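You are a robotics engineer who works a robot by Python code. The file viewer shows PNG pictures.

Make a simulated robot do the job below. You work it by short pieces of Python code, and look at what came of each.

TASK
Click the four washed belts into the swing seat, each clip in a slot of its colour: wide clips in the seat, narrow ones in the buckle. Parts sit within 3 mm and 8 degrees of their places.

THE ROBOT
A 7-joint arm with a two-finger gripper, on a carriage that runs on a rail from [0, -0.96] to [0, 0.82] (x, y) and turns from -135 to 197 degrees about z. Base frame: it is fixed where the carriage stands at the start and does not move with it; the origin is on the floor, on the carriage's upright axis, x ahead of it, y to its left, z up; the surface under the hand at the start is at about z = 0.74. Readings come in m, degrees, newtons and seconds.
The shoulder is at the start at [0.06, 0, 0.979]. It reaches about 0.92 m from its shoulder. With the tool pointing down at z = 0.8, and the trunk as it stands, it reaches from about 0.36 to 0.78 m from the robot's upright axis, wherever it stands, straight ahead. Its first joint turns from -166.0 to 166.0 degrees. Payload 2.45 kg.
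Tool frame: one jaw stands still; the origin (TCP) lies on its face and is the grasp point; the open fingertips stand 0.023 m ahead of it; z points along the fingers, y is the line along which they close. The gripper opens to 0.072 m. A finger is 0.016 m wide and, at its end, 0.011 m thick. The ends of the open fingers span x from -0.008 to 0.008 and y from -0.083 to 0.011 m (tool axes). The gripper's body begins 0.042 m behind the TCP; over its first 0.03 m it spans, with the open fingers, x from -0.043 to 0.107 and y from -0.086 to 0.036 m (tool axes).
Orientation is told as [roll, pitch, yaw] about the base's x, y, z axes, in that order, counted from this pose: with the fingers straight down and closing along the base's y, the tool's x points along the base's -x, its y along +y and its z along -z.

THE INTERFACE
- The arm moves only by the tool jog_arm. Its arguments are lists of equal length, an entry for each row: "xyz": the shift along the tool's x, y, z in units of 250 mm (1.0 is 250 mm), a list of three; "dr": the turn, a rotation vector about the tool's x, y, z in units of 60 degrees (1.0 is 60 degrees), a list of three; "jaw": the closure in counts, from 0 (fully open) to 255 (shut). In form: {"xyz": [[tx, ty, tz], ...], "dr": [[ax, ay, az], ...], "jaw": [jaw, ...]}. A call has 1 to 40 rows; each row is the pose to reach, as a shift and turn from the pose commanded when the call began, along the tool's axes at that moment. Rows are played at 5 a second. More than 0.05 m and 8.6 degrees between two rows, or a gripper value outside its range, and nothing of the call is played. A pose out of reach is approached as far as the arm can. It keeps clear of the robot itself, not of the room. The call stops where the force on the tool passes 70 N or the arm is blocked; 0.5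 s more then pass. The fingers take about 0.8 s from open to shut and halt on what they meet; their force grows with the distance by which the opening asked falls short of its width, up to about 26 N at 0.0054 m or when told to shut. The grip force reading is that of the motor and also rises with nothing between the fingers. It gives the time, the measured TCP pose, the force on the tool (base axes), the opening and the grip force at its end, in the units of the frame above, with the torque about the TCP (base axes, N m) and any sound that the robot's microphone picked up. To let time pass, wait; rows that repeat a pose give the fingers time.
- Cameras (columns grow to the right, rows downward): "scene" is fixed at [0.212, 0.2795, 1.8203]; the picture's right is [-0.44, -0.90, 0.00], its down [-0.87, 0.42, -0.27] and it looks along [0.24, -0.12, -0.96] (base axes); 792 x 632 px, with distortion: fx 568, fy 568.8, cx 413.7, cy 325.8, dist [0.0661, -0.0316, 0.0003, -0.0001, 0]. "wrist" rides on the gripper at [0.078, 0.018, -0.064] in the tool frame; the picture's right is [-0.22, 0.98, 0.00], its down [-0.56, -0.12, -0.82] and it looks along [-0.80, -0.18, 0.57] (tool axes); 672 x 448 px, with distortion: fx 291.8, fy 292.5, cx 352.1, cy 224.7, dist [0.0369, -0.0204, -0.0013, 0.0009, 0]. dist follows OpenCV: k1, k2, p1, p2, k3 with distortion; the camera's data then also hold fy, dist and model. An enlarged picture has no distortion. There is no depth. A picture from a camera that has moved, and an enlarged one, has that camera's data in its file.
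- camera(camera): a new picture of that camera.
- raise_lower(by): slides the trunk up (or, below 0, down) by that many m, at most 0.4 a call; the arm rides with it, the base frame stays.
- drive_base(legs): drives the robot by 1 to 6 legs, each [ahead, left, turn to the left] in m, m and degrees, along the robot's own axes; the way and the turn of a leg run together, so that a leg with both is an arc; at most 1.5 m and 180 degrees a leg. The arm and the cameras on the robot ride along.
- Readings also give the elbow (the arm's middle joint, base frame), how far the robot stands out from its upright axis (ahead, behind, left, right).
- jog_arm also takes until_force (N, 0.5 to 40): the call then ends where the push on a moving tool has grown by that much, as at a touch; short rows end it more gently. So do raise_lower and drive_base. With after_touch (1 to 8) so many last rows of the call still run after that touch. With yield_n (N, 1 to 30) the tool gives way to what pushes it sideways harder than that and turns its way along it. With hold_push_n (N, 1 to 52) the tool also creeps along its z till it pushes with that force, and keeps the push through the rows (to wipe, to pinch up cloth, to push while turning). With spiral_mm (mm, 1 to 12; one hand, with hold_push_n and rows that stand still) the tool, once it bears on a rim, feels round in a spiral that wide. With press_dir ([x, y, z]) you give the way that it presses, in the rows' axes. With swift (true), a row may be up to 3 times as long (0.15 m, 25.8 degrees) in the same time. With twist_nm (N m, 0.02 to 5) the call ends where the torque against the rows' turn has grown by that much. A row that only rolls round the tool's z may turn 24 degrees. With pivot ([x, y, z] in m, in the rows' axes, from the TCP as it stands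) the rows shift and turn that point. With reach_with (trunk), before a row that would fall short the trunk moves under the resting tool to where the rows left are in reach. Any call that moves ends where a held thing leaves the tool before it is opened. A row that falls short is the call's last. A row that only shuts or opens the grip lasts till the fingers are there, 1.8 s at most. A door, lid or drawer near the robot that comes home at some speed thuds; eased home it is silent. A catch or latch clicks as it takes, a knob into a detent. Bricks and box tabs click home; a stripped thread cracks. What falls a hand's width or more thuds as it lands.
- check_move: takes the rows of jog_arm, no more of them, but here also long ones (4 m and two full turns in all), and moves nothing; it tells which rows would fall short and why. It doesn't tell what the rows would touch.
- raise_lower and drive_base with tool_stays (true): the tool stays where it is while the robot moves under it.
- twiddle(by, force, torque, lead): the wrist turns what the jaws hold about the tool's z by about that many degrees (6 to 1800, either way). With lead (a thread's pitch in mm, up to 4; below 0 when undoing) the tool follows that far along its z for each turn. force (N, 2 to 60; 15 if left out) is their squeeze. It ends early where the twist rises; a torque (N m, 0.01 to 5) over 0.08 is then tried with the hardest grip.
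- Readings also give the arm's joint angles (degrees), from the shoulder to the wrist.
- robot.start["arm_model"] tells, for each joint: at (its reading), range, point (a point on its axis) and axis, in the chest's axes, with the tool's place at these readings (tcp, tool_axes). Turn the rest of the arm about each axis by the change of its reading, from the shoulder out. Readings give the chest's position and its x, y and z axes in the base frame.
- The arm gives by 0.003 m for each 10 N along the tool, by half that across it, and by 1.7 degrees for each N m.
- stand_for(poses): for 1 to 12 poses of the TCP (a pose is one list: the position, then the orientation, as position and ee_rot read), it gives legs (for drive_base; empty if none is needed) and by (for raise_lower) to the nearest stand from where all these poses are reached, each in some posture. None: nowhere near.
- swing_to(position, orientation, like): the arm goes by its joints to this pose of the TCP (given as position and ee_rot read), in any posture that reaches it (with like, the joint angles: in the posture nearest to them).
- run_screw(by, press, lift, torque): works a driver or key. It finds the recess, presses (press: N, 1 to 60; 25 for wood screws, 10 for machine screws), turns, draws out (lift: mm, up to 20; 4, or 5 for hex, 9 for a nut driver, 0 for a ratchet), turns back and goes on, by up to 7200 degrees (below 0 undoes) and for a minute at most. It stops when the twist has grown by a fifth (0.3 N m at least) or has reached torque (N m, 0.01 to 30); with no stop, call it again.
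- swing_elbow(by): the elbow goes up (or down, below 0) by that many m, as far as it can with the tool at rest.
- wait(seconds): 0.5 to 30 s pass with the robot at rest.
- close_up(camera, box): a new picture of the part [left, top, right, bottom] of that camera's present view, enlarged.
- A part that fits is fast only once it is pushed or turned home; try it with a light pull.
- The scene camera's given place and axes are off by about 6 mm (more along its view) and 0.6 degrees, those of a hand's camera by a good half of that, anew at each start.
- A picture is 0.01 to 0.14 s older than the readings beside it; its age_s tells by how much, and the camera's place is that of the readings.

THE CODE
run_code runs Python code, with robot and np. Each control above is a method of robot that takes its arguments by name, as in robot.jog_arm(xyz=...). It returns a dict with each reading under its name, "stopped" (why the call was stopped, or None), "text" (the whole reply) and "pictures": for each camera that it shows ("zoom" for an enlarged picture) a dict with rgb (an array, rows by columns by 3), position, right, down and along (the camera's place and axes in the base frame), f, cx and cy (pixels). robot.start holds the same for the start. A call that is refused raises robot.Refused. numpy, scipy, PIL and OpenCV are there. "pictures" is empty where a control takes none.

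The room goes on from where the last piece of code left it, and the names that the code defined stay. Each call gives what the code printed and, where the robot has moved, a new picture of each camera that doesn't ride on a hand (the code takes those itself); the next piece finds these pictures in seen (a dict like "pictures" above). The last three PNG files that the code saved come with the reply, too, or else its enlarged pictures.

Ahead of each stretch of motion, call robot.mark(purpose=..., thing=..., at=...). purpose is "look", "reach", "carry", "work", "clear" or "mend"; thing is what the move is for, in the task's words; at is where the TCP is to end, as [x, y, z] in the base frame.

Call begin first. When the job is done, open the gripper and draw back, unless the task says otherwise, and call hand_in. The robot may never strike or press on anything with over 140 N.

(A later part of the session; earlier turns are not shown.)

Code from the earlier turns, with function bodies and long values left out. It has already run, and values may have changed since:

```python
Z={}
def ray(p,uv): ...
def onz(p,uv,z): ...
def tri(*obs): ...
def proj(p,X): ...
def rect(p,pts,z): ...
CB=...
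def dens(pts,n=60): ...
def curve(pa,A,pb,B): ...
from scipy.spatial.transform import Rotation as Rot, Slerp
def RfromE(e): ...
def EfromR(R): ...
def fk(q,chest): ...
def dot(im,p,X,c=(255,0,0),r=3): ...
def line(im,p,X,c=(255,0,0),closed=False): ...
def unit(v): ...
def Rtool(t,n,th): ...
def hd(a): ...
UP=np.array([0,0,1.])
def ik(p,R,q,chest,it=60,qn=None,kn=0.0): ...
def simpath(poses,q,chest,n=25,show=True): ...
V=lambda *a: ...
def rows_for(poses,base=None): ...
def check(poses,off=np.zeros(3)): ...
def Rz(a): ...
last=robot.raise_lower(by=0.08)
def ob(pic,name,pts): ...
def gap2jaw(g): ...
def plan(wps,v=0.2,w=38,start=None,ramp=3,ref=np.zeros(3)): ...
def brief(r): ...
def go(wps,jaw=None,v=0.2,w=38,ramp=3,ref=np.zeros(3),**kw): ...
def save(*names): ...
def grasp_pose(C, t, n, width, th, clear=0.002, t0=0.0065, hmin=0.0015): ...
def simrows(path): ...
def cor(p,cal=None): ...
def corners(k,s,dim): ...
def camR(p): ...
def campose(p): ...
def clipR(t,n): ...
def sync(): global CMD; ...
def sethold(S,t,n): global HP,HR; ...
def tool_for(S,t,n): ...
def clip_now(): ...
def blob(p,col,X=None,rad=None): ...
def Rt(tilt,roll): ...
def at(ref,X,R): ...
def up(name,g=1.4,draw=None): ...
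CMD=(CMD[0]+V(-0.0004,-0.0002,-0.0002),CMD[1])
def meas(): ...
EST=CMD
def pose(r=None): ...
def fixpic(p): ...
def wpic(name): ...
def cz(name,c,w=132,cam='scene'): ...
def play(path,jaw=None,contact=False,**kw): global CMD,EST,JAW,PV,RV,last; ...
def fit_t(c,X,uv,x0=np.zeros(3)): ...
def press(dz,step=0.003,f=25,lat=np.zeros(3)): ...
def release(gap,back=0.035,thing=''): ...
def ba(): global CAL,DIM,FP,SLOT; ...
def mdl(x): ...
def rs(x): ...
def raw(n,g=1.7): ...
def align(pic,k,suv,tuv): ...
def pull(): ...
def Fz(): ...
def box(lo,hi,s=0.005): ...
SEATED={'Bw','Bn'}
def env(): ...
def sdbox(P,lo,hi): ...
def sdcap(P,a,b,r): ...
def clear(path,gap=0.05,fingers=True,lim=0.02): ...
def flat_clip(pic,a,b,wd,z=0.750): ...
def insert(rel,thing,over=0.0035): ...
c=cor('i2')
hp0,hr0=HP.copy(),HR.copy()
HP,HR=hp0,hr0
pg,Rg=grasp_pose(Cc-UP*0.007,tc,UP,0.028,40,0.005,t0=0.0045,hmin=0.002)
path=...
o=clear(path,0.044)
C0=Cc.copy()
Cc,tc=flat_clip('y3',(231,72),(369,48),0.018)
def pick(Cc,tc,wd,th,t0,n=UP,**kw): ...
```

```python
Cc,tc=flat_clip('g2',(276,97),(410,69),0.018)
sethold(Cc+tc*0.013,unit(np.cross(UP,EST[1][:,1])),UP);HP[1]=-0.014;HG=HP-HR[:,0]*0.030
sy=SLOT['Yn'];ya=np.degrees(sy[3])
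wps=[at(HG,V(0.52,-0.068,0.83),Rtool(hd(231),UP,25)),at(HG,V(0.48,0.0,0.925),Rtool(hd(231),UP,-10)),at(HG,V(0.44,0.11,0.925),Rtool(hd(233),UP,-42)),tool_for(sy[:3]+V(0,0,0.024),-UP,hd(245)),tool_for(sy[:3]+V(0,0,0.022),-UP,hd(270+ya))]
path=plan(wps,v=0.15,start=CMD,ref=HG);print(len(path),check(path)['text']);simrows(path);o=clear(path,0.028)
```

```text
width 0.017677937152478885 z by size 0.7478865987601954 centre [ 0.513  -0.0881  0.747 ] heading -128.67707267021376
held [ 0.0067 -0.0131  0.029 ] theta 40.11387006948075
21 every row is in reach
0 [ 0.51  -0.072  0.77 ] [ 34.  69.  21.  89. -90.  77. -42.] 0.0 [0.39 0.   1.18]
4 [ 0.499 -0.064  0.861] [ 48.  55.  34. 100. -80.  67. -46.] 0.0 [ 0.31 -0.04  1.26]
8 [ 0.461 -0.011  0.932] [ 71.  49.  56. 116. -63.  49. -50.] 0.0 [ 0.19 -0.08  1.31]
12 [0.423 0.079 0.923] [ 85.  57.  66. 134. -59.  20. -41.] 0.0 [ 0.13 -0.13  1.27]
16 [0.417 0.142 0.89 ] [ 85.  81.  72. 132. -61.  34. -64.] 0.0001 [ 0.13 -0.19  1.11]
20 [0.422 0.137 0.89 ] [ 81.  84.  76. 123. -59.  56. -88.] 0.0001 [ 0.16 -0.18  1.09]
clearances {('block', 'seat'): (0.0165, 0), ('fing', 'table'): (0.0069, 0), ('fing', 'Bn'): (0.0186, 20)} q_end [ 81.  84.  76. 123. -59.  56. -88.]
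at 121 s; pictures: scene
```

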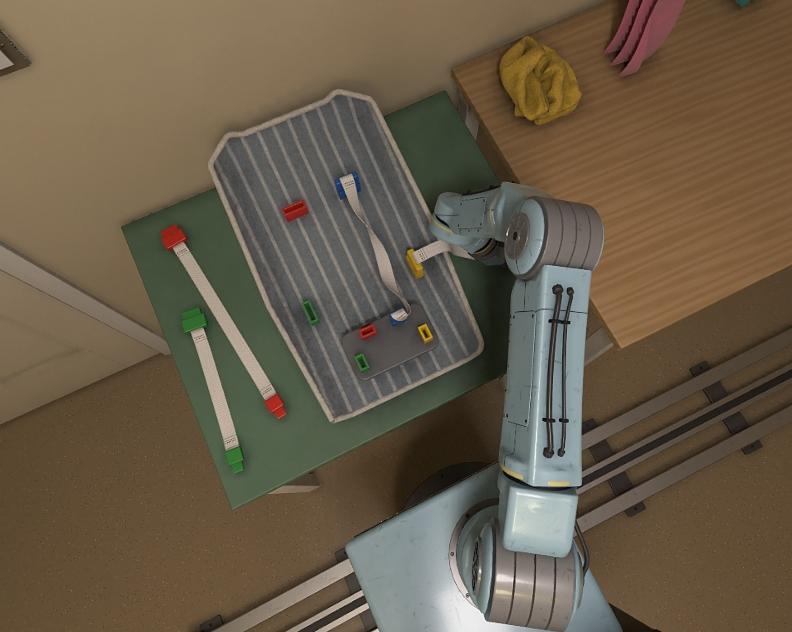

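```python
robot.mark(purpose='carry',thing='yellow belt, narrow clip',at=list(map(float,path[-1][0])))
play(path)
wpic('i0');cz('i2',(420,290),170);up('i0',1.2,draw='Yn');save('i2');cz('b3',(305,100),170,'wrist');raw('b3',1.2)
```

```text
t 125.8 pos [0.4224, 0.1361, 0.891] rot [-0.3, -50.2, 89.7] F [0.2, -0.2, 0.1] M [-0.01, 0.03, 0.0] gap 0.0281 25.9 q [80.8, 84.3, 76.5, 123.1, -58.6, 56.6, -87.7] elb [0.1587, -0.1829, 1.0888] stopped None
   >> joints allow a turn about the tool's z of: [360.0, -90.0]
   err mm [ 0.6 -0.2  1.1] deg [ 0.26 -0.2  -0.06]
at 126 s; pictures: scene, i0.png, i2.png, b3r.png
```

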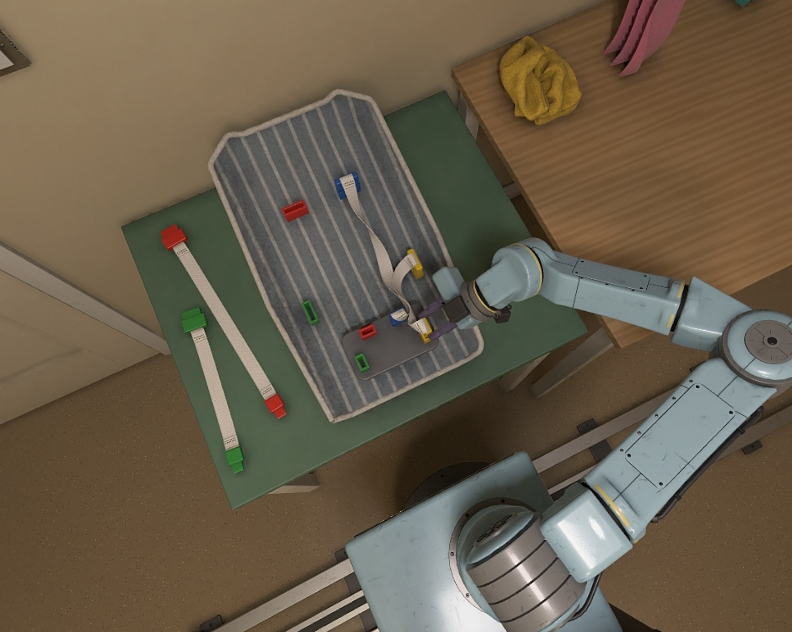

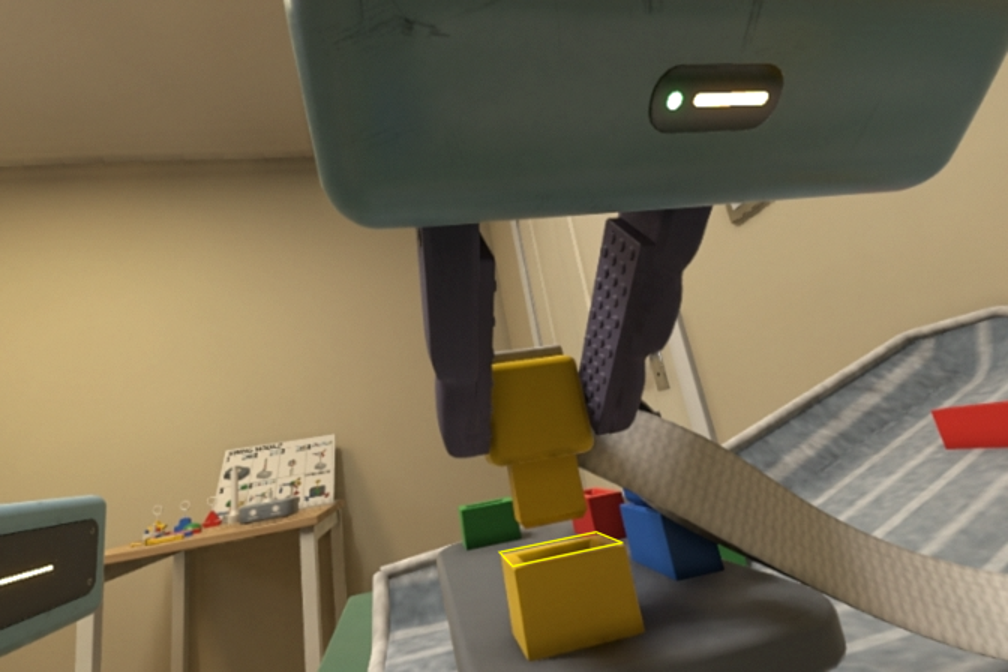

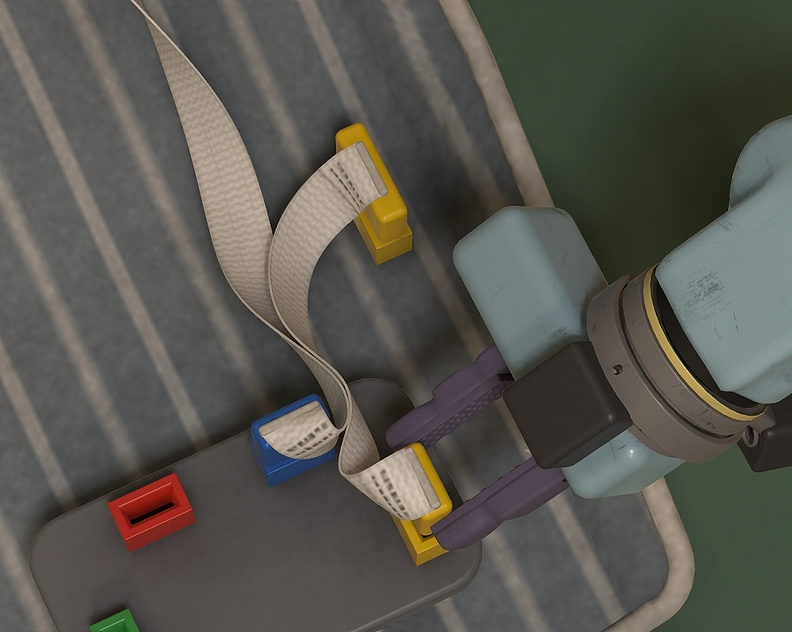

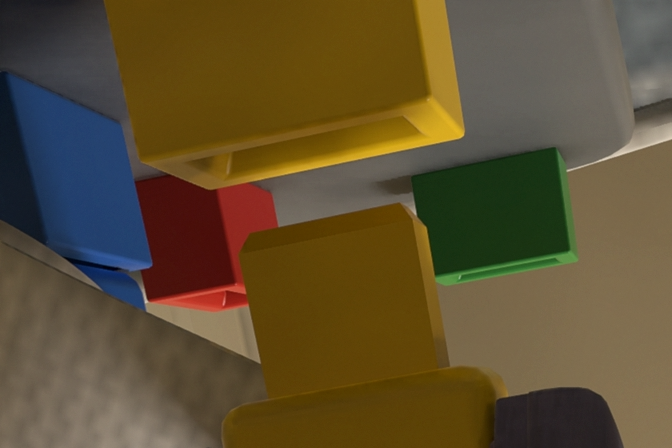

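```python
Z['b4']=Z['b3'];ob('b4','Yn',[(209,190),(139,161),(431,95),(465,137)]);ob('b4','Gn',[None,(436,278),(570,250),(579,261)])
rel=align('b3','Yn',[(209,190),(139,161),(431,95),(465,137)],[(239,255),(412,217),(427,229)])
ok=insert(rel,'yellow belt, narrow clip into the buckle');print(ok)
cz('i5',(305,135),220,'wrist');up('i5',1.4)
```

```text
slot shift [ 0.1354 -0.5075 -0.492 ] 1.2 tongue shift [-0.2032  1.887  -0.3497] 1.2 
to go (picture) [ -0.0042  -2.3036 -22.7707] to go (model) [ -0.3429   0.0909 -22.6284]
t 127.8 pos [0.4221, 0.1347, 0.8685] rot [-0.7, -50.4, 90.0] F [0.8, 0.5, 15.9] M [0.08, 0.01, -0.01] gap 0.0281 25.9 q [80.4, 86.0, 73.8, 122.1, -59.7, 55.3, -89.0] elb [0.1645, -0.1817, 1.0732] stopped None
   >> mean force: [0.67, 0.69, 14.67]
   >> joints allow a turn about the tool's z of: [360.0, -90.0]
   >> heard: snap
   err mm [-0.4  0.5  4. ] deg [ 0.37 -0.37 -0.04]
shoulder [0.4359 0.1538 0.8446]
t 128.8 pos [0.4222, 0.1348, 0.8686] rot [-0.4, -50.0, 89.6] F [0.2, -0.2, -4.5] M [0.02, -0.02, -0.05] gap 0.0281 25.7 q [80.3, 85.8, 73.7, 122.3, -59.7, 55.2, -88.6] elb [0.1622, -0.1848, 1.0755] stopped None
   >> mean force: [-0.31, -0.42, -3.62]
   >> joints allow a turn about the tool's z of: [360.0, -90.0]
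   err mm [ 0.4  0.1 -1. ] deg [ 0.09 -0.18 -0.07]
shoulder [0.4367 0.1533 0.845 ]
True
at 129 s; pictures: scene, i5.png
```

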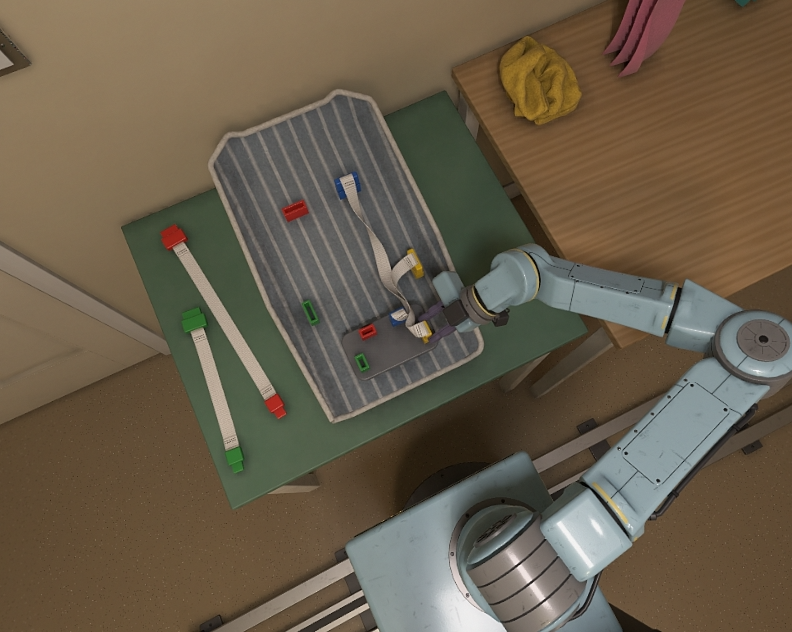

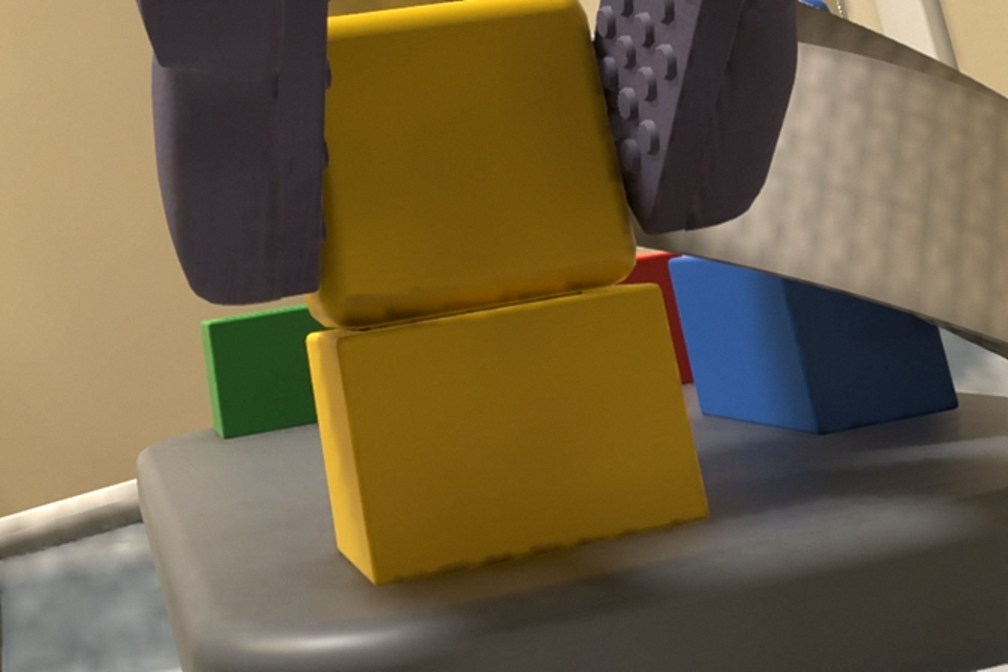

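```python
r=press(-0.0007,f=35)
if 'pop' not in r['text']:
    SEATED.add('Yn');release(0.037,back=0.04,thing='yellow belt, narrow clip');PV=0.0015**2;RV=0.2**2
ba()
cz('i2',(385,262),190);save('i2');wpic('i0');up('i0',1.1)
```

```text
t 129.6 pos [0.4222, 0.1348, 0.8686] rot [-0.4, -50.0, 89.6] F [0.3, 0.5, -8.7] M [0.01, -0.04, -0.06] gap 0.0281 26.2 q [80.4, 85.7, 73.7, 122.3, -59.7, 55.1, -88.5] elb [0.1643, -0.1837, 1.0771] stopped None
   >> mean force: [1.09, 1.09, -8.83]
   >> joints allow a turn about the tool's z of: [360.0, -90.0]
   err mm [ 0.4  0.2 -1.7] deg [ 0.07 -0.18 -0.09]
shoulder [0.4366 0.1533 0.845 ]
t 131.5 pos [0.4201, 0.1053, 0.9044] rot [-0.5, -50.1, 89.5] F [0.7, 0.2, -0.9] M [0.01, -0.03, 0.03] gap 0.0368 0.2 q [84.0, 83.9, 78.1, 120.5, -57.7, 62.6, -93.2] elb [0.1413, -0.1886, 1.098] stopped None
   >> joints allow a turn about the tool's z of: [360.0, -90.0]
   err mm [ 0.6 -0.2  0.3] deg [ 0.09 -0.2  -0.28]
cal [ 0.0014  0.0018 -0.001   0.008   0.0002 -0.0046 -0.0045  0.0081  0.0032  0.0021 -0.0002 -0.0076] 
sd [0.0005 0.0006 0.0006 0.0016 0.0016 0.0021 0.0034 0.0034 0.0031 0.0033 0.0036 0.002 ] dim [0.044  0.0277 0.016 ]
Yw [ 0.5785  0.1052  0.7933 -0.0083] [0.0005 0.0005 0.0008]
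Gw [ 0.5807  0.3248  0.7934 -0.0065] [0.0007 0.0007 0.0008]
Bw [ 0.7592  0.1583  0.8494 -0.0099] [0.0007 0.0005 0.0008]
Rw [ 0.7602  0.2684  0.8494 -0.0087] [0.0008 0.0006 0.0009]
Bn [ 0.4833  0.1861  0.8439 -0.0073] [0.0005 0.0006 0.0007]
Rn [ 0.4838  0.2462  0.8439 -0.0081] [0.0008 0.0007 0.0008]
Yn [ 0.4359  0.1546  0.8438 -0.0086] [0.0005 0.0006 0.0007]
Gn [ 0.4371  0.2785  0.8437 -0.0084] [0.0006 0.0007 0.0007]
{'bt0': array([ 0.8421, -0.0232,  0.7497]), 'bt1': array([ 0.8401, -0.0573,  0.7502]), 'yt0': array([ 0.6819, -0.0478,  0.7506]), 'yt1': array([ 0.6821, -0.0819,  0.7495])}
rms 0.7584687019722953 worst [(('s2', 'Bn', 3), array([0.1, 3.6])), (('b4', 'Gn', 1), array([-3.2,  0.1])), (('s3', 'Gw', 3), array([-1.8,  2.9])), (('s2', 'Rn', 3), array([-0. ,  2.5]))]
at 131 s; pictures: scene, i2.png, i0.png
```

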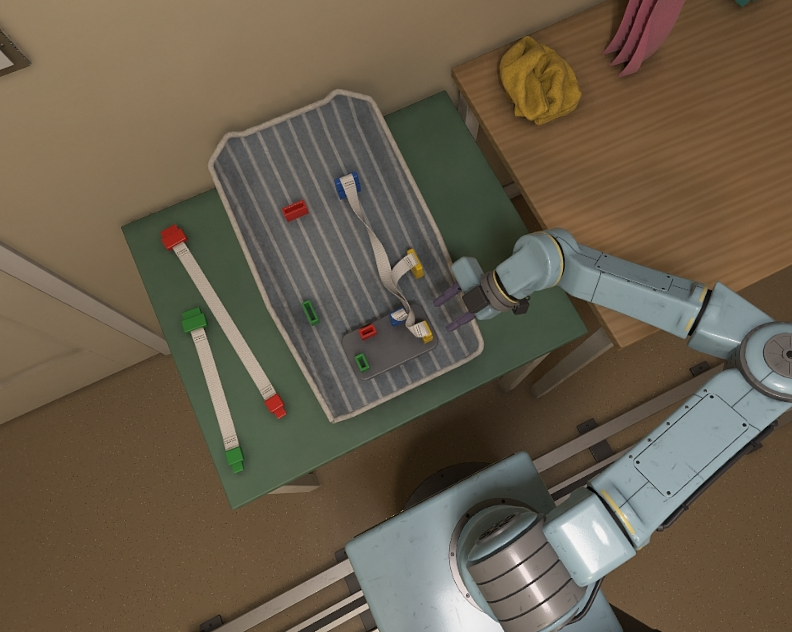

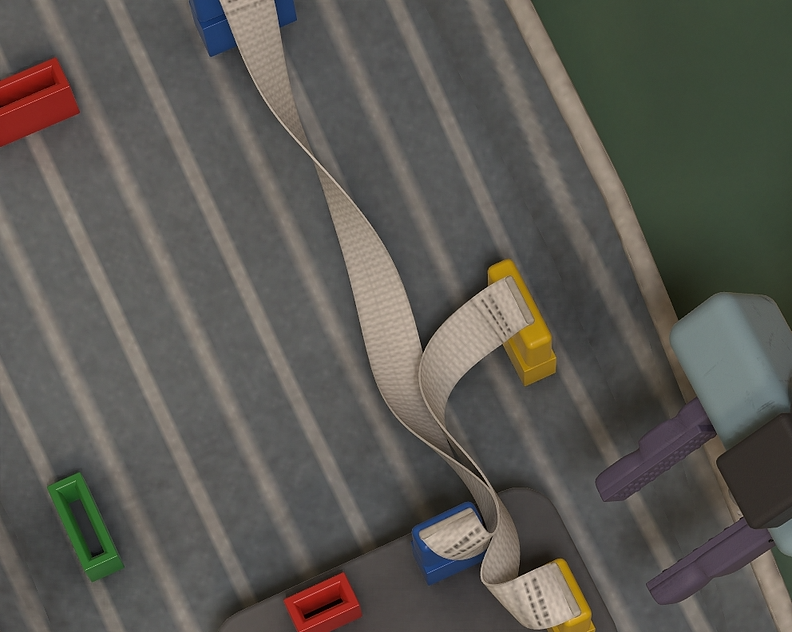

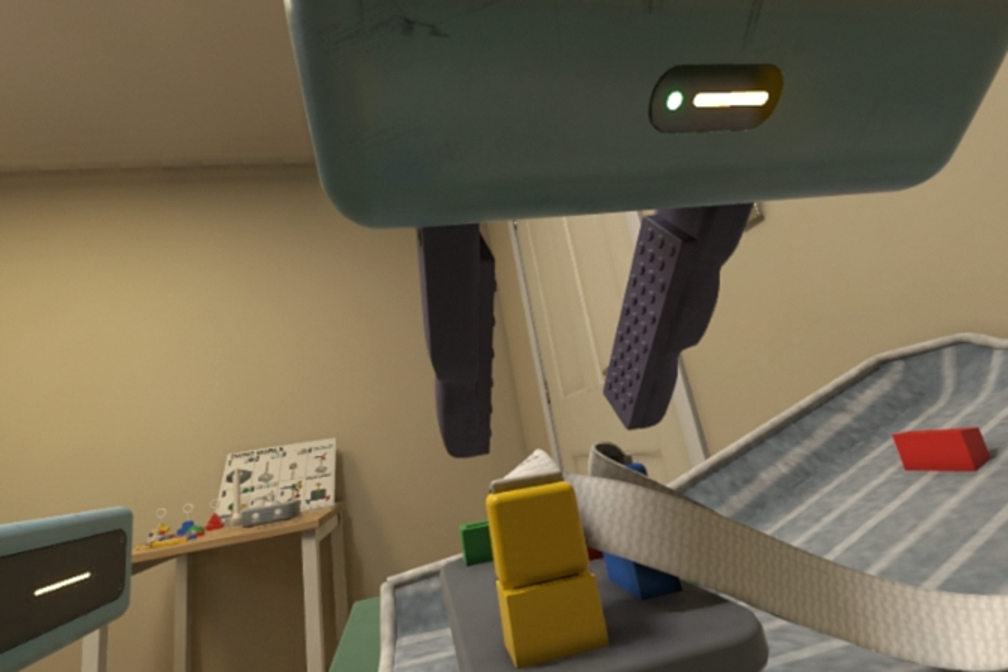

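```python
CL={}
for k in ['Rw','Gw','Rn','Gn']:
    r=rect(cor(CB[k][0]),CB[k][1],0.753);CL[k]=r[0];print(k,r)
q0=np.array(last['joint angles'])
red=[('a',V(0.5,0.3,1.02),Rtool(hd(190),UP,-10)),('b',V(0.65,0.45,0.98),Rt(25,-90)),('pickRw',V(0.845,0.487,0.763),Rtool(hd(8),UP,50)),
('lift',V(0.65,0.46,1.05),Rtool(hd(8),UP,45)),('hang',V(0.46,0.44,1.28),Rtool(hd(5),UP,40)),('lay',V(0.55,0.23,1.21),Rtool(hd(-10),UP,40)),('lay2',V(0.63,0.22,1.19),Rtool(hd(-10),UP,40)),
('r',V(0.76,0.22,1.05),Rt(22,-90)),('r2',V(0.81,0.27,0.96),Rt(32,-172)),('insRw',V(0.745,0.29,0.875),Rtool(-UP,hd(180),50)),('up',V(0.68,0.27,0.93),Rtool(hd(180),UP,-10)),('pickRn',V(0.62,0.255,0.803),Rtool(hd(170),UP,26)),
('unl',V(0.51,0.26,1.09),Rtool(hd(110),UP,-12)),('q',V(0.5,0.26,0.9),Rtool(-UP,hd(80),41)),('insRn',V(0.502,0.232,0.868),Rtool(-UP,hd(0),41))]
grn=[('g',V(0.58,0.42,0.93),Rt(10,0)),('pickGw',V(0.662,0.513,0.762),Rtool(hd(-4),UP,54)),('l',V(0.66,0.53,0.93),Rtool(hd(-10),UP,25)),('m',V(0.58,0.45,0.94),Rtool(hd(-55),UP,-10)),('insGw',V(0.558,0.31,0.818),Rtool(-UP,hd(-90),54)),
('u',V(0.56,0.35,0.9),Rtool(hd(-30),UP,-5)),('u2',V(0.54,0.43,0.89),Rtool(hd(60),UP,10)),('pickGn',V(0.53,0.52,0.765),Rtool(hd(128),UP,40)),('v',V(0.48,0.43,0.93),Rtool(hd(128),UP,-10)),('insGn',V(0.451,0.298,0.868),Rtool(-UP,hd(90),40))]
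for yc in (0.45,0.58):
    print(yc);simpath(red+grn,q0,V(0,yc,1.06))
```

```text
Rw (array([0.857 , 0.5104, 0.753 ]), [44.3, 27.3, 44.4, 26.9], [-83.2, -171.4, 96.3, 8.4])
Gw (array([0.6734, 0.536 , 0.753 ]), [45.0, 25.0, 45.3, 25.1], [-95.4, 176.7, 84.8, -3.8])
Rn (array([0.4591, 0.4577, 0.753 ]), [28.4, 26.0, 28.1, 25.6], [-82.7, -171.5, 96.6, 9.2])
Gn (array([0.4026, 0.5584, 0.753 ]), [29.5, 25.3, 29.6, 25.1], [-95.4, 176.6, 84.3, -3.6])
0.45
a [ 64.  36.  60. 116. -55.  49.  -4.] err 0.0 elbow [0.2  0.23 1.38] wrist [0.469 0.295 1.199]
b [ 12.  38.  18. 103. -40.  22. 114.] err 0.0 elbow [0.33 0.4  1.36] wrist [0.573 0.45  1.145]
pickRw [  4.  80.  12.  60.   5. -10. 164.] err 0.0 elbow [0.47 0.43 1.1 ] wrist [0.707 0.468 0.88 ]
lift [ 13.  29.  16. 112.   6.  -5. 166.] err 0.0 elbow [0.28 0.41 1.4 ] wrist [0.523 0.442 1.178]
hang [ 30. -12.  21. 116.   9.  44. 144.] err 0.0 elbow [0.03 0.49 1.46] wrist [0.344 0.43  1.419]
lay [ 38.  11.  12. 104.  11.  32. 141.] err 0.0 elbow [0.16 0.39 1.45] wrist [0.435 0.25  1.349]
lay2 [ 31.  22.   8.  91.   4.  33. 148.] err 0.0 elbow [0.23 0.36 1.42] wrist [0.515 0.24  1.329]
r [ 29.  55.  24.  52. -33.  64.  61.] err 0.0 elbow [0.38 0.29 1.26] wrist [0.692 0.22  1.218]
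r2 [ 30.  65.  37.  57. -49.  42.   1.] err 0.0001 elbow [0.4  0.28 1.2 ] wrist [0.714 0.27  1.114]
insRw [ 25.  58.  15.  85. -50.  -1.  29.] err 0.0 elbow [0.4  0.31 1.24] wrist [0.628 0.29  1.014]
up [ 36.  56.  35.  78. -51.  55.  -7.] err 0.0 elbow [0.36 0.26 1.26] wrist [0.648 0.27  1.109]
pickRn [ 28.  75.  23.  57. -54.  94. -23.] err 0.0001 elbow [0.42 0.28 1.13] wrist [0.698 0.241 0.966]
unl [ 35.  22.  20. 105. -38.  58.  52.] err 0.0 elbow [0.22 0.36 1.42] wrist [0.497 0.295 1.268]
q [ -0.  47.  -9. 114. -81.  55. 137.] err 0.0 elbow [0.38 0.44 1.31] wrist [0.524 0.395 1.019]
insRn [ 16.  63.  -8.  76. -43. 105. 129.] err 0.0 elbow [0.42 0.34 1.21] wrist [0.639 0.232 0.987]
g [  5.  38.   2. 109.  -9.  27. 171.] err 0.0 elbow [0.34 0.43 1.36] wrist [0.548 0.42  1.109]
pickGw [  7.  69.  21. 107.  36. -62. 172.] err 0.0001 elbow [0.45 0.42 1.17] wrist [0.515 0.523 0.869]
l [-38.  52. -44.  99.  56.  29. 142.] err 0.0001 elbow [0.34 0.64 1.29] wrist [0.584 0.543 1.095]
m [-30.  54. -52.  98.  31.  77. 170.] err 0.0001 elbow [0.37 0.59 1.28] wrist [0.598 0.424 1.119]
insGw [  2.  68. -40.  92.  43.  93. 166.] err 0.0001 elbow [0.45 0.42 1.19] wrist [0.558 0.203 0.965]
u [-19.  54. -47. 101.  32.  63. 141.] err 0.0001 elbow [0.4  0.53 1.28] wrist [0.574 0.342 1.081]
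u2 [ -4.  41. -13. 114.  32.  32.  70.] err 0.0 elbow [0.35 0.46 1.34] wrist [0.524 0.403 1.069]
pickGn [12. 67. 15. 92.  4. 59. 16.] err 0.0 elbow [0.44 0.38 1.18] wrist [0.602 0.428 0.904]
v [-14.  31. -17. 127.  -2.  20.  44.] err 0.0 elbow [0.3  0.5  1.39] wrist [0.461 0.455 1.109]
insGn [-41.  69. -57. 127.  14.   9.  80.] err 0.0 elbow [0.37 0.68 1.19] wrist [0.451 0.437 0.985]
0.58
a [ 74.  44.  60. 103. -59.  59. -23.] err 0.0 elbow [0.17 0.3  1.34] wrist [0.469 0.295 1.199]
b [ 33.  41.  28.  99. -40.  25.  97.] err 0.0 elbow [0.31 0.44 1.34] wrist [0.573 0.45  1.145]
pickRw [ 22.  83.  28.  56.  -1.  -2. 145.] err 0.0 elbow [0.45 0.45 1.07] wrist [0.707 0.468 0.88 ]
lift [ 42.  34.  35. 108.   3.   2. 149.] err 0.0 elbow [0.26 0.43 1.38] wrist [0.523 0.442 1.178]
hang [ 97. -12.  58. 111.  31.  62.  99.] err 0.0001 elbow [0.1  0.64 1.46] wrist [0.344 0.43  1.419]
lay [ 73.  27.  46.  89. -15.  40. 146.] err 0.0 elbow [0.15 0.39 1.41] wrist [0.435 0.25  1.349]
lay2 [ 59.  36.  39.  75. -23.  44. 152.] err 0.0 elbow [0.22 0.37 1.37] wrist [0.515 0.24  1.329]
r [ 31.  75.  39.   7. -56.  95.  34.] err 0.0106 elbow [0.41 0.39 1.13] wrist [0.683 0.227 1.217]
r2 [ 35.  77.  49.  30. -56.  61. -25.] err 0.0092 elbow [0.4  0.37 1.13] wrist [0.714 0.27  1.114]
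insRw [ 48.  70.  43.  71. -61.  20.   2.] err 0.0 elbow [0.34 0.31 1.17] wrist [0.628 0.29  1.014]
up [ 46.  65.  42.  62. -58.  67. -25.] err 0.0 elbow [0.34 0.33 1.21] wrist [0.648 0.27  1.109]
pickRn [ 32.  87.  22.  26. -68. 116. -50.] err 0.0001 elbow [0.41 0.37 1.05] wrist [0.698 0.241 0.966]
unl [ 55.  31.  32.  93. -47.  64.  41.] err 0.0001 elbow [0.21 0.4  1.39] wrist [0.497 0.295 1.268]
q [ 20.  49.  -2. 107. -94.  55. 132.] err 0.0 elbow [0.37 0.46 1.3 ] wrist [0.524 0.395 1.019]
insRn [ 29.  71.  -6.  57. -58. 117. 114.] err 0.0 elbow [0.41 0.39 1.16] wrist [0.639 0.232 0.987]
g [ 29.  41.  16. 103. -24.  32. 167.] err 0.0 elbow [0.32 0.45 1.34] wrist [0.548 0.42  1.109]
pickGw [ 22.  69.  19. 108.  18. -56. 172.] err 0.0001 elbow [0.43 0.44 1.17] wrist [0.515 0.523 0.869]
l [ -6.  43. -15. 101.  28.  15. 154.] err 0.0 elbow [0.37 0.6  1.33] wrist [0.584 0.543 1.095]
m [ -5.  49. -34.  92.  17.  70. 172.] err 0.0001 elbow [0.39 0.59 1.3 ] wrist [0.598 0.424 1.119]
insGw [ 22.  70. -28.  74.  26.  94. 172.] err 0.0002 elbow [0.42 0.41 1.17] wrist [0.558 0.203 0.965]
u [  6.  52. -30.  92.  16.  59. 145.] err 0.0001 elbow [0.4  0.53 1.28] wrist [0.574 0.342 1.081]
u2 [ 24.  43.   5. 108.   6.  33.  78.] err 0.0 elbow [0.34 0.46 1.33] wrist [0.524 0.403 1.069]
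pickGn [ 32.  71.  27.  87. -22.  68.  20.] err 0.0 elbow [0.4  0.38 1.16] wrist [0.602 0.428 0.904]
v [ 20.  32.   4. 123. -30.  22.  52.] err 0.0 elbow [0.29 0.5  1.38] wrist [0.461 0.455 1.109]
insGn [-21.  68. -56. 123. -11.  -4.  98.] err 0.0 elbow [0.43 0.69 1.19] wrist [0.451 0.437 0.985]
at 131 s; pictures: none, as the robot has not moved
```

```python
Cc=V(0.857,0.5104,0.747);tc=hd(7)
pg,Rg=grasp_pose(Cc-UP*0.007,tc,UP,0.044,50,0.004,t0=0.0065,hmin=0.002)
robot.mark(purpose='reach',thing='red belt, wide clip',at=list(map(float,pg)))
path=plan([(V(0.44,0.11,0.96),Rtool(hd(255),UP,-35)),(V(0.49,0.13,1.0),Rtool(hd(215),UP,-15))],start=CMD,w=41,ramp=2);clear(path,0.04)
play(path,gap2jaw(0.058))
last=robot.drive_base(legs=[[0,0.24,0]]);brief(last);print(last['chest position'])
CMD=EST=meas();PV=0.00065**2;RV=0.08**2
path=plan([(V(0.64,0.45,0.98),Rt(25,-100)),(pg+V(-0.02,0,0.04),Rg)],start=CMD,w=41);print(len(path),check(path)['text']);simrows(path);o=clear(path,0.058,lim=0.03)
```

```text
clearances {} q_end [ 64.  41.  67. 123. -61.  42. -12.]
t 134.2 pos [0.4902, 0.13, 1.0002] rot [0.3, -15.1, 35.2] F [-0.4, 0.2, 0.4] M [0.0, 0.0, 0.01] gap 0.0581 0.1 q [64.2, 40.5, 67.3, 122.9, -59.8, 42.1, -13.3] elb [0.2112, -0.0187, 1.3563] stopped None
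   >> joints allow a turn about the tool's z of: [360.0, -160.0]
   err mm [-0.4  0.4  0.5] deg [0.29 0.02 0.2 ]
t 136.3 pos [0.4914, 0.3689, 1.0002] rot [0.2, -15.3, 35.3] F [-0.4, 0.6, 0.0] M [0.0, 0.03, 0.02] gap 0.0581 0.0 q [64.2, 40.5, 67.3, 122.9, -59.8, 42.1, -13.4] elb [0.2114, 0.2178, 1.3565] stopped None
[0.0002, 0.4488, 1.0584]
29 every row is in reach
0 [0.491 0.37  1.001] [ 64.  40.  67. 123. -60.  42. -12.] 0.0 [0.21 0.22 1.36]
4 [0.515 0.389 1.   ] [ 55.  35.  58. 123. -57.  32.  21.] 0.0 [0.23 0.26 1.38]
8 [0.548 0.412 0.996] [ 39.  32.  43. 120. -55.  25.  59.] 0.0 [0.26 0.32 1.39]
12 [0.595 0.434 0.989] [ 23.  33.  28. 112. -50.  22.  92.] 0.0 [0.3  0.37 1.38]
16 [0.669 0.458 0.968] [ 11.  40.  17. 100. -42.  20. 119.] 0.0 [0.35 0.4  1.34]
20 [0.734 0.471 0.91 ] [  6.  51.  12.  89. -29.   9. 143.] 0.0 [0.4  0.42 1.28]
24 [0.793 0.48  0.845] [  4.  63.   9.  79. -11.  -5. 163.] 0.0 [0.44 0.43 1.21]
28 [0.829 0.483 0.803] [  3.  72.   9.  69.   3. -12. 172.] 0.0001 [0.46 0.43 1.15]
clearances {} q_end [  3.  72.   9.  69.   3. -12. 172.]
at 136 s; pictures: scene
```

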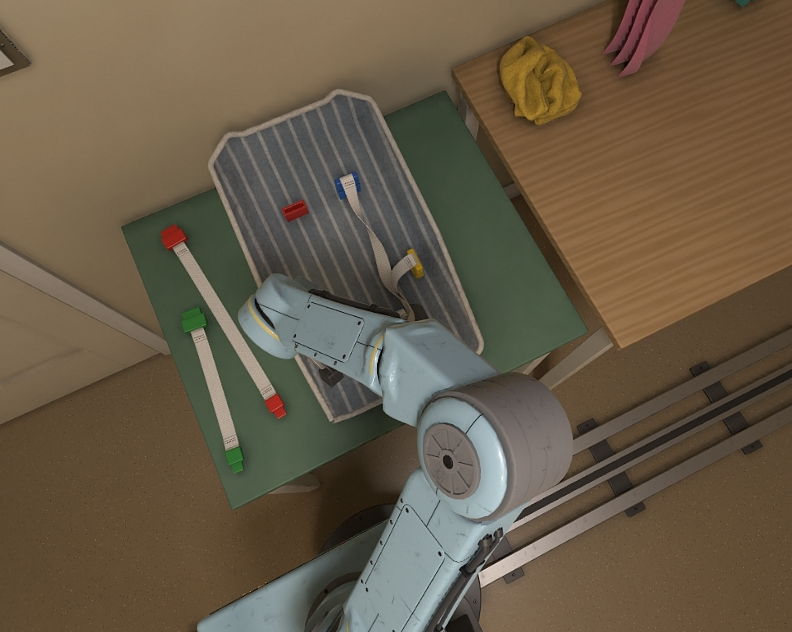

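```python
play(path)
cz('y3',Cc+tc*0.008,190,'wrist');save('y3')
```

```text
t 142.4 pos [0.8297, 0.4827, 0.8022] rot [-0.2, 50.0, -173.2] F [0.9, 0.9, 0.2] M [0.01, -0.02, -0.01] gap 0.0581 0.0 q [7.4, 73.6, 17.4, 68.8, 21.6, -13.3, 146.9] elb [0.4575, 0.4108, 1.1395] stopped None
   >> joints allow a turn about the tool's z of: [120.0, -360.0]
   err mm [-0.2  0.5 -0.4] deg [ 0.15 -0.03 -0.03]
at 142 s; pictures: scene, y3.png
```

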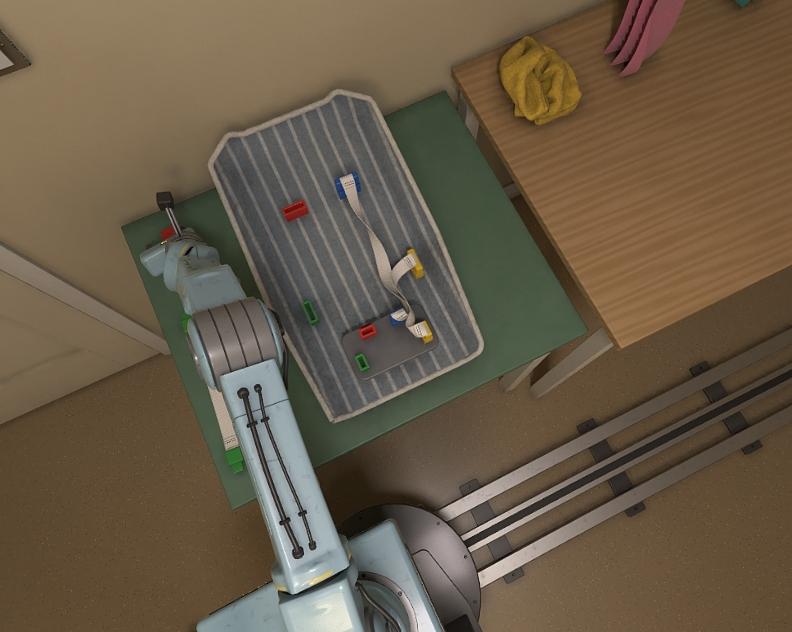

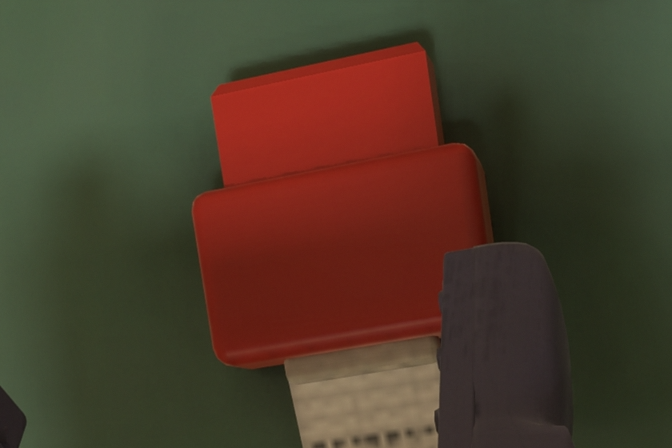

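```python
C0=Cc.copy();Cc,tc=flat_clip('y3',(211,97),(425,50),0.034)
if np.linalg.norm(Cc-C0)<0.006: pick(Cc,tc,0.044,50,0.0065)
```

```text
width 0.03376443026750483 z by size 0.7489173754824623 centre [0.8588 0.5093 0.747 ] heading 7.730466475241757
t 143.7 pos [0.8521, 0.4842, 0.7619] rot [0.2, 49.7, -172.2] F [0.2, 0.1, 0.0] M [-0.02, -0.01, 0.0] gap 0.0581 0.0 q [5.4, 80.9, 15.6, 57.4, 21.2, -8.3, 144.5] elb [0.4666, 0.4224, 1.0872] stopped None
   >> joints allow a turn about the tool's z of: [130.0, -360.0]
   err mm [ 1.   0.4 -0.3] deg [-0.21  0.23 -0.21]
t 144.6 pos [0.852, 0.4844, 0.7618] rot [0.2, 49.7, -172.2] F [-0.5, -0.3, 0.0] M [-0.04, 0.01, 0.0] gap 0.0436 26.2 q [5.4, 80.9, 15.6, 57.4, 21.3, -8.2, 144.5] elb [0.4666, 0.4224, 1.0872] stopped None
   >> mean force: [0.15, 0.1, -0.12]
   >> joints allow a turn about the tool's z of: [130.0, -360.0]
   err mm [ 0.4  0.4 -0.2] deg [-0.11  0.13 -0.11]
at 145 s; pictures: scene, g2.png
```

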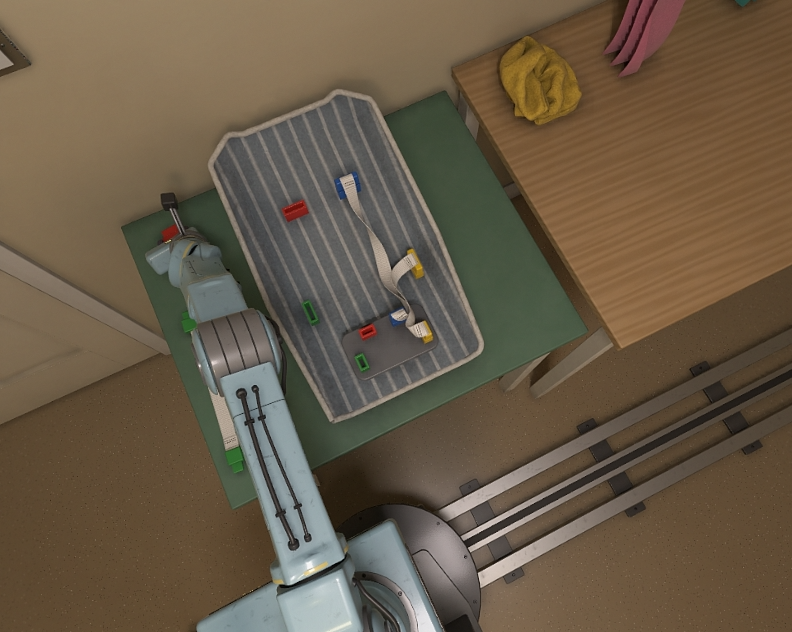

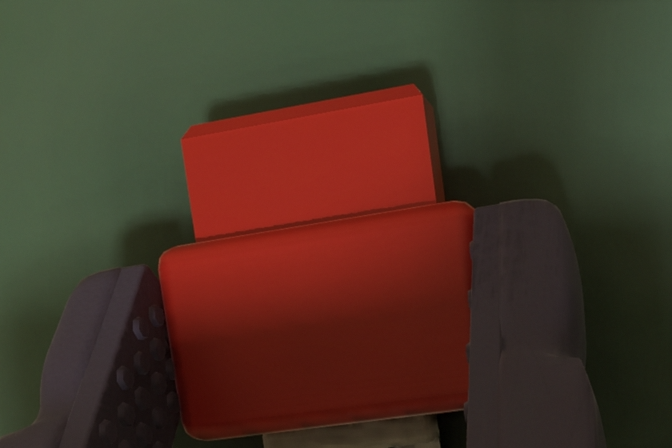

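```python
Cc,tc=flat_clip('g2',(181,139),(422,95),0.034)
sethold(Cc+tc*0.013,unit(np.cross(UP,EST[1][:,1])),UP);HP[1]=-0.022;HG=HP-HR[:,0]*0.030
def shape(path,start,ref,k=3):
    A=[start]*k+path;B=path+[path[-1]]*k;out=[]
    for (p,R),(q,S) in zip(A,B):
        M=Rot.from_matrix(np.array([R,S])).mean().as_matrix();out.append(((p+R@ref+q+S@ref)/2-M@ref,M))
    return out
RL=Rtool(hd(-3),UP,42)@Rz(10)
wps=[at(HG,V(0.822,0.503,0.84),Rtool(hd(7.5),UP,47)),at(HG,V(0.768,0.497,0.953),Rtool(hd(7.5),UP,42)),at(HG,V(0.68,0.486,1.042),Rtool(hd(7.5),UP,38)),at(HG,V(0.567,0.472,1.095),Rtool(hd(7.5),UP,35)),
     at(HG,V(0.475,0.459,1.12),Rtool(hd(7.5),UP,35)),at(HG,V(0.452,0.456,1.155),Rtool(hd(7.5),UP,35)),at(HG,V(0.46,0.45,1.235),Rtool(hd(6),UP,37)),at(HG,V(0.505,0.395,1.28),Rtool(hd(2),UP,40)@Rz(3)),
     at(HG,V(0.54,0.31,1.275),Rtool(hd(-2),UP,42)@Rz(8)),at(HG,V(0.545,0.255,1.235),RL),at(HG,V(0.545,0.25,1.203),RL)]
path=shape(plan(wps,v=0.17,start=CMD,ramp=3,ref=HG),CMD,HG);print(len(path),check(path)['text']);simrows(path)
robot.mark(purpose='carry',thing='red belt, wide clip',at=list(map(float,tool_for(SLOT['Rw'][:3],-UP,hd(180))[0])))
play(path)
wpic('h0');cz('h1',V(0.555,0.25,0.80),112,'wrist');save('h0','h1');print(EST[0]+EST[1]@HG)
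```

```text
width 0.033526392820825875 z by size 0.7483710275247907 centre [0.8598 0.507  0.747 ] heading 7.050543581319403
held [ 0.0036 -0.0213  0.0285] theta 49.8300325505411
35 every row is in reach
0 [0.851 0.484 0.765] [  5.  80.  16.  58.  21.  -8. 144.] 0.0 [0.47 0.42 1.09]
4 [0.836 0.483 0.831] [  5.  70.  12.  67.  24.  -5. 145.] 0.0 [0.45 0.43 1.16]
8 [0.786 0.477 0.95 ] [  1.  52.   4.  82.  25.   5. 146.] 0.0 [0.4  0.44 1.28]
12 [0.698 0.466 1.047] [ -1.  34.  -1.  98.  23.  14. 146.] 0.0 [0.32 0.45 1.37]
16 [0.58  0.451 1.105] [ -1.  16.  -3. 116.  20.  17. 144.] 0.0 [0.21 0.45 1.44]
20 [0.483 0.436 1.17 ] [ -1.  -1.  -6. 125.  11.  26. 147.] 0.0 [0.09 0.45 1.47]
24 [0.494 0.396 1.27 ] [  2.  -5.  -8. 111.   2.  43. 149.] 0.0 [0.06 0.44 1.47]
28 [0.54  0.286 1.277] [  9.   5. -16. 101.  15.  45. 137.] 0.0 [0.13 0.43 1.46]
32 [0.549 0.227 1.226] [ 16.  11. -17. 102.  29.  41. 124.] 0.0 [0.17 0.41 1.45]
34 [0.549 0.225 1.215] [ 17.  12. -16. 103.  32.  40. 122.] 0.0 [0.17 0.4  1.45]
t 152.1 pos [0.5483, 0.2232, 1.2128] rot [-9.1, 41.3, 163.8] F [-0.3, 0.6, -0.1] M [-0.02, 0.0, -0.01] gap 0.0436 25.9 q [19.1, 11.6, -14.2, 103.6, 32.1, 39.4, 121.3] elb [0.1701, 0.4014, 1.45] stopped None
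   >> joints allow a turn about the tool's z of: [60.0, -360.0]
   err mm [-1.  -1.8 -1.8] deg [ 0.17 -0.21  0.3 ]
[0.5442 0.2486 1.2016]
at 154 s; pictures: scene, h0.png, h1.png
```

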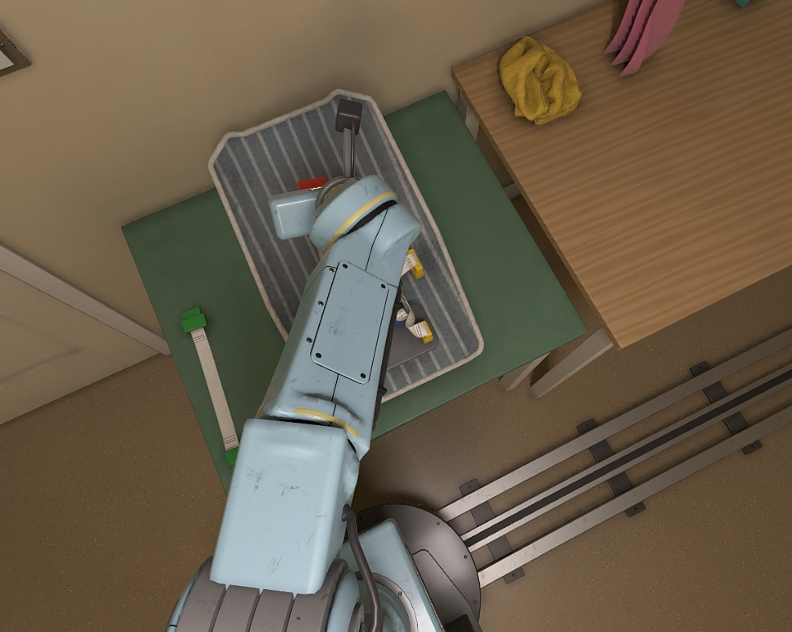

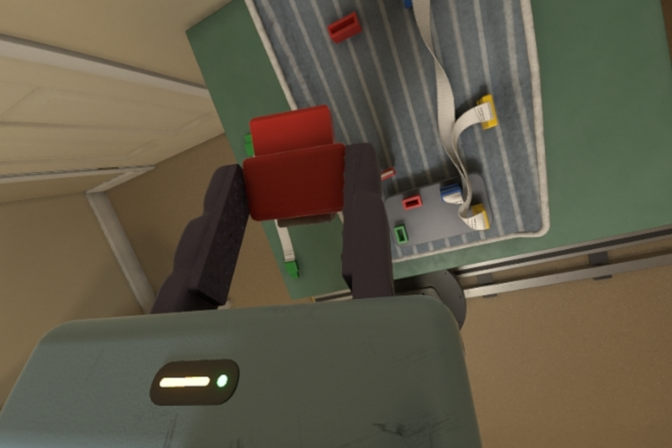

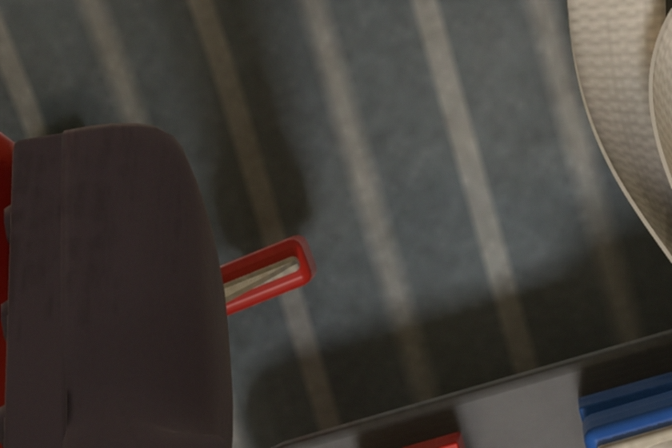

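```python
c=cor('h1');a,b=onz(c,(226,315),0.83),onz(c,(305,285),0.83);print(a,b,np.degrees(np.arctan2((b-a)[0],-(b-a)[1])))
RL2=Rtool(hd(-3),UP,42)@Rz(12)
path=plan([at(HG,V(0.55,0.25,1.191),RL),at(HG,V(0.57,0.247,1.186),RL),at(HG,V(0.63,0.236,1.175),RL2)],v=0.06,start=CMD,ramp=1,ref=HG)
play(path)
wpic('h0');cz('h1',V(0.6,0.24,0.80),112,'wrist');save('h0','h1');print(EST[0]+EST[1]@HG)
```

```text
[0.5414 0.282  0.83  ] [0.5423 0.2591 0.83  ] 2.3495906082901077
t 155.8 pos [0.633, 0.2104, 1.1875] rot [-10.3, 41.2, 161.2] F [0.0, 0.5, -1.1] M [0.0, 0.01, -0.02] gap 0.0436 25.3 q [18.0, 23.6, -12.9, 90.5, 31.6, 38.6, 128.4] elb [0.245, 0.384, 1.4168] stopped None
   >> joints allow a turn about the tool's z of: [80.0, -360.0]
   err mm [-0.  -0.3  1.2] deg [-0.25 -0.27 -0.04]
[0.63   0.2358 1.1755]
at 156 s; pictures: scene, h0.png, h1.png
```

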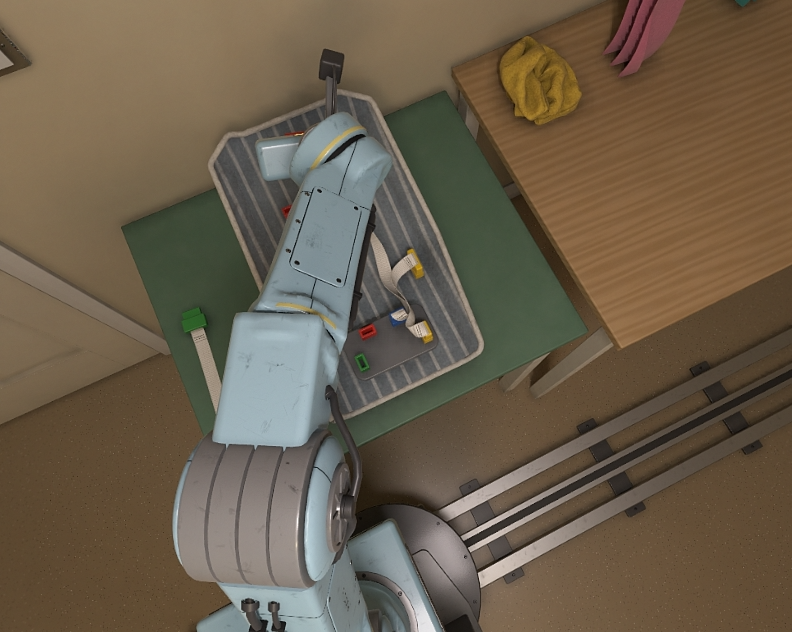

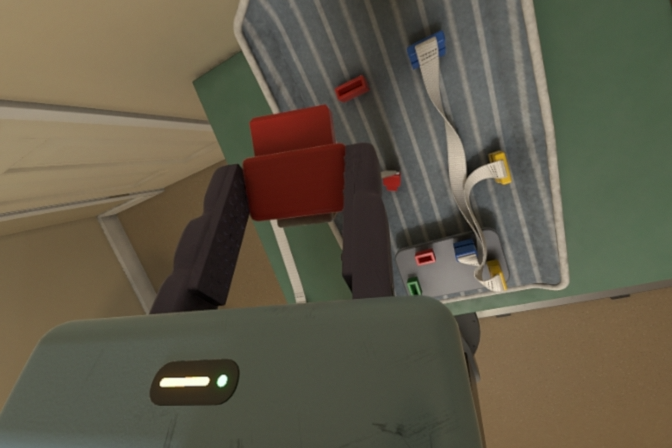

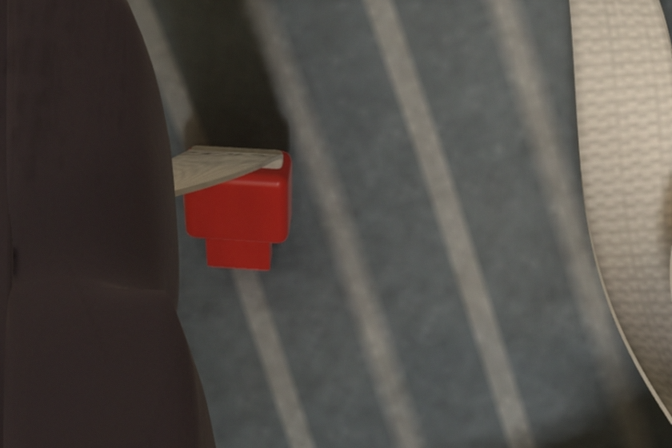

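```python
c=cor('h1');a,b=onz(c,(207,267),0.779),onz(c,(271,270),0.779);h=np.degrees(np.arctan2((b-a)[0],-(b-a)[1]));m=(a+b)/2;print(m,h,m[1]+(0.76-m[0])*np.tan(np.radians(h)))
print(onz(c,(237,157),0.81))
sb=SLOT['Rw'];ya=np.degrees(sb[3]);nB=hd(180+ya)
wps=[at(HG,V(0.645,0.233,1.14),Rtool(hd(-6),UP,38)@Rz(4)),at(HG,V(0.70,0.217,1.085),Rtool(hd(-8),UP,30)@Rz(-15)),at(HG,V(0.76,0.197,1.03),Rtool(hd(-10),UP,27)@Rz(-70)),
     at(HG,V(0.808,0.208,0.985),Rtool(hd(-8),UP,28)@Rz(-135)),at(HG,V(0.82,0.25,0.945),Rtool(hd(-3),UP,33)@Rz(-172)),tool_for(sb[:3]+V(0.03,0,0.026),-UP,nB),tool_for(sb[:3]+V(0,0,0.022),-UP,nB)]
path=plan(wps,v=0.12,start=CMD,ramp=3,ref=HG);print(len(path),check(path)['text']);simrows(path);o=clear(path,0.044)
```

```text
[0.5951 0.2734 0.779 ] -21.387379791779622 0.20878107901718063
[0.6264 0.258  0.81  ]
33 every row is in reach
0 [0.634 0.211 1.183] [ 18.  24. -13.  91.  31.  39. 128.] 0.0 [0.25 0.38 1.42]
4 [0.684 0.203 1.122] [ 15.  35. -15.  79.  20.  43. 126.] 0.0 [0.31 0.37 1.37]
8 [0.745 0.195 1.077] [ 16.  49. -12.  60.   7.  54. 107.] 0.0 [0.37 0.35 1.3 ]
12 [0.778 0.199 1.051] [18. 55. -6. 50. -2. 57. 82.] 0.0 [0.4  0.34 1.26]
16 [0.801 0.214 1.025] [ 18.  61.  -1.  43. -10.  59.  57.] 0.0 [0.41 0.33 1.22]
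20 [0.812 0.229 1.002] [ 19.  63.   5.  43. -15.  56.  31.] 0.0 [0.42 0.33 1.21]
24 [0.812 0.25  0.973] [ 20.  62.  12.  51. -19.  45.   9.] 0.0 [0.42 0.33 1.22]
28 [0.796 0.284 0.92 ] [ 24.  60.  18.  69. -23.  19.  -5.] 0.0 [0.41 0.31 1.23]
32 [0.745 0.29  0.895] [ 25.  56.  16.  86. -21.   1.  -0.] 0.0 [0.39 0.31 1.26]
clearances {} q_end [ 25.  56.  16.  86. -21.   1.  -0.]
at 156 s; pictures: scene
```

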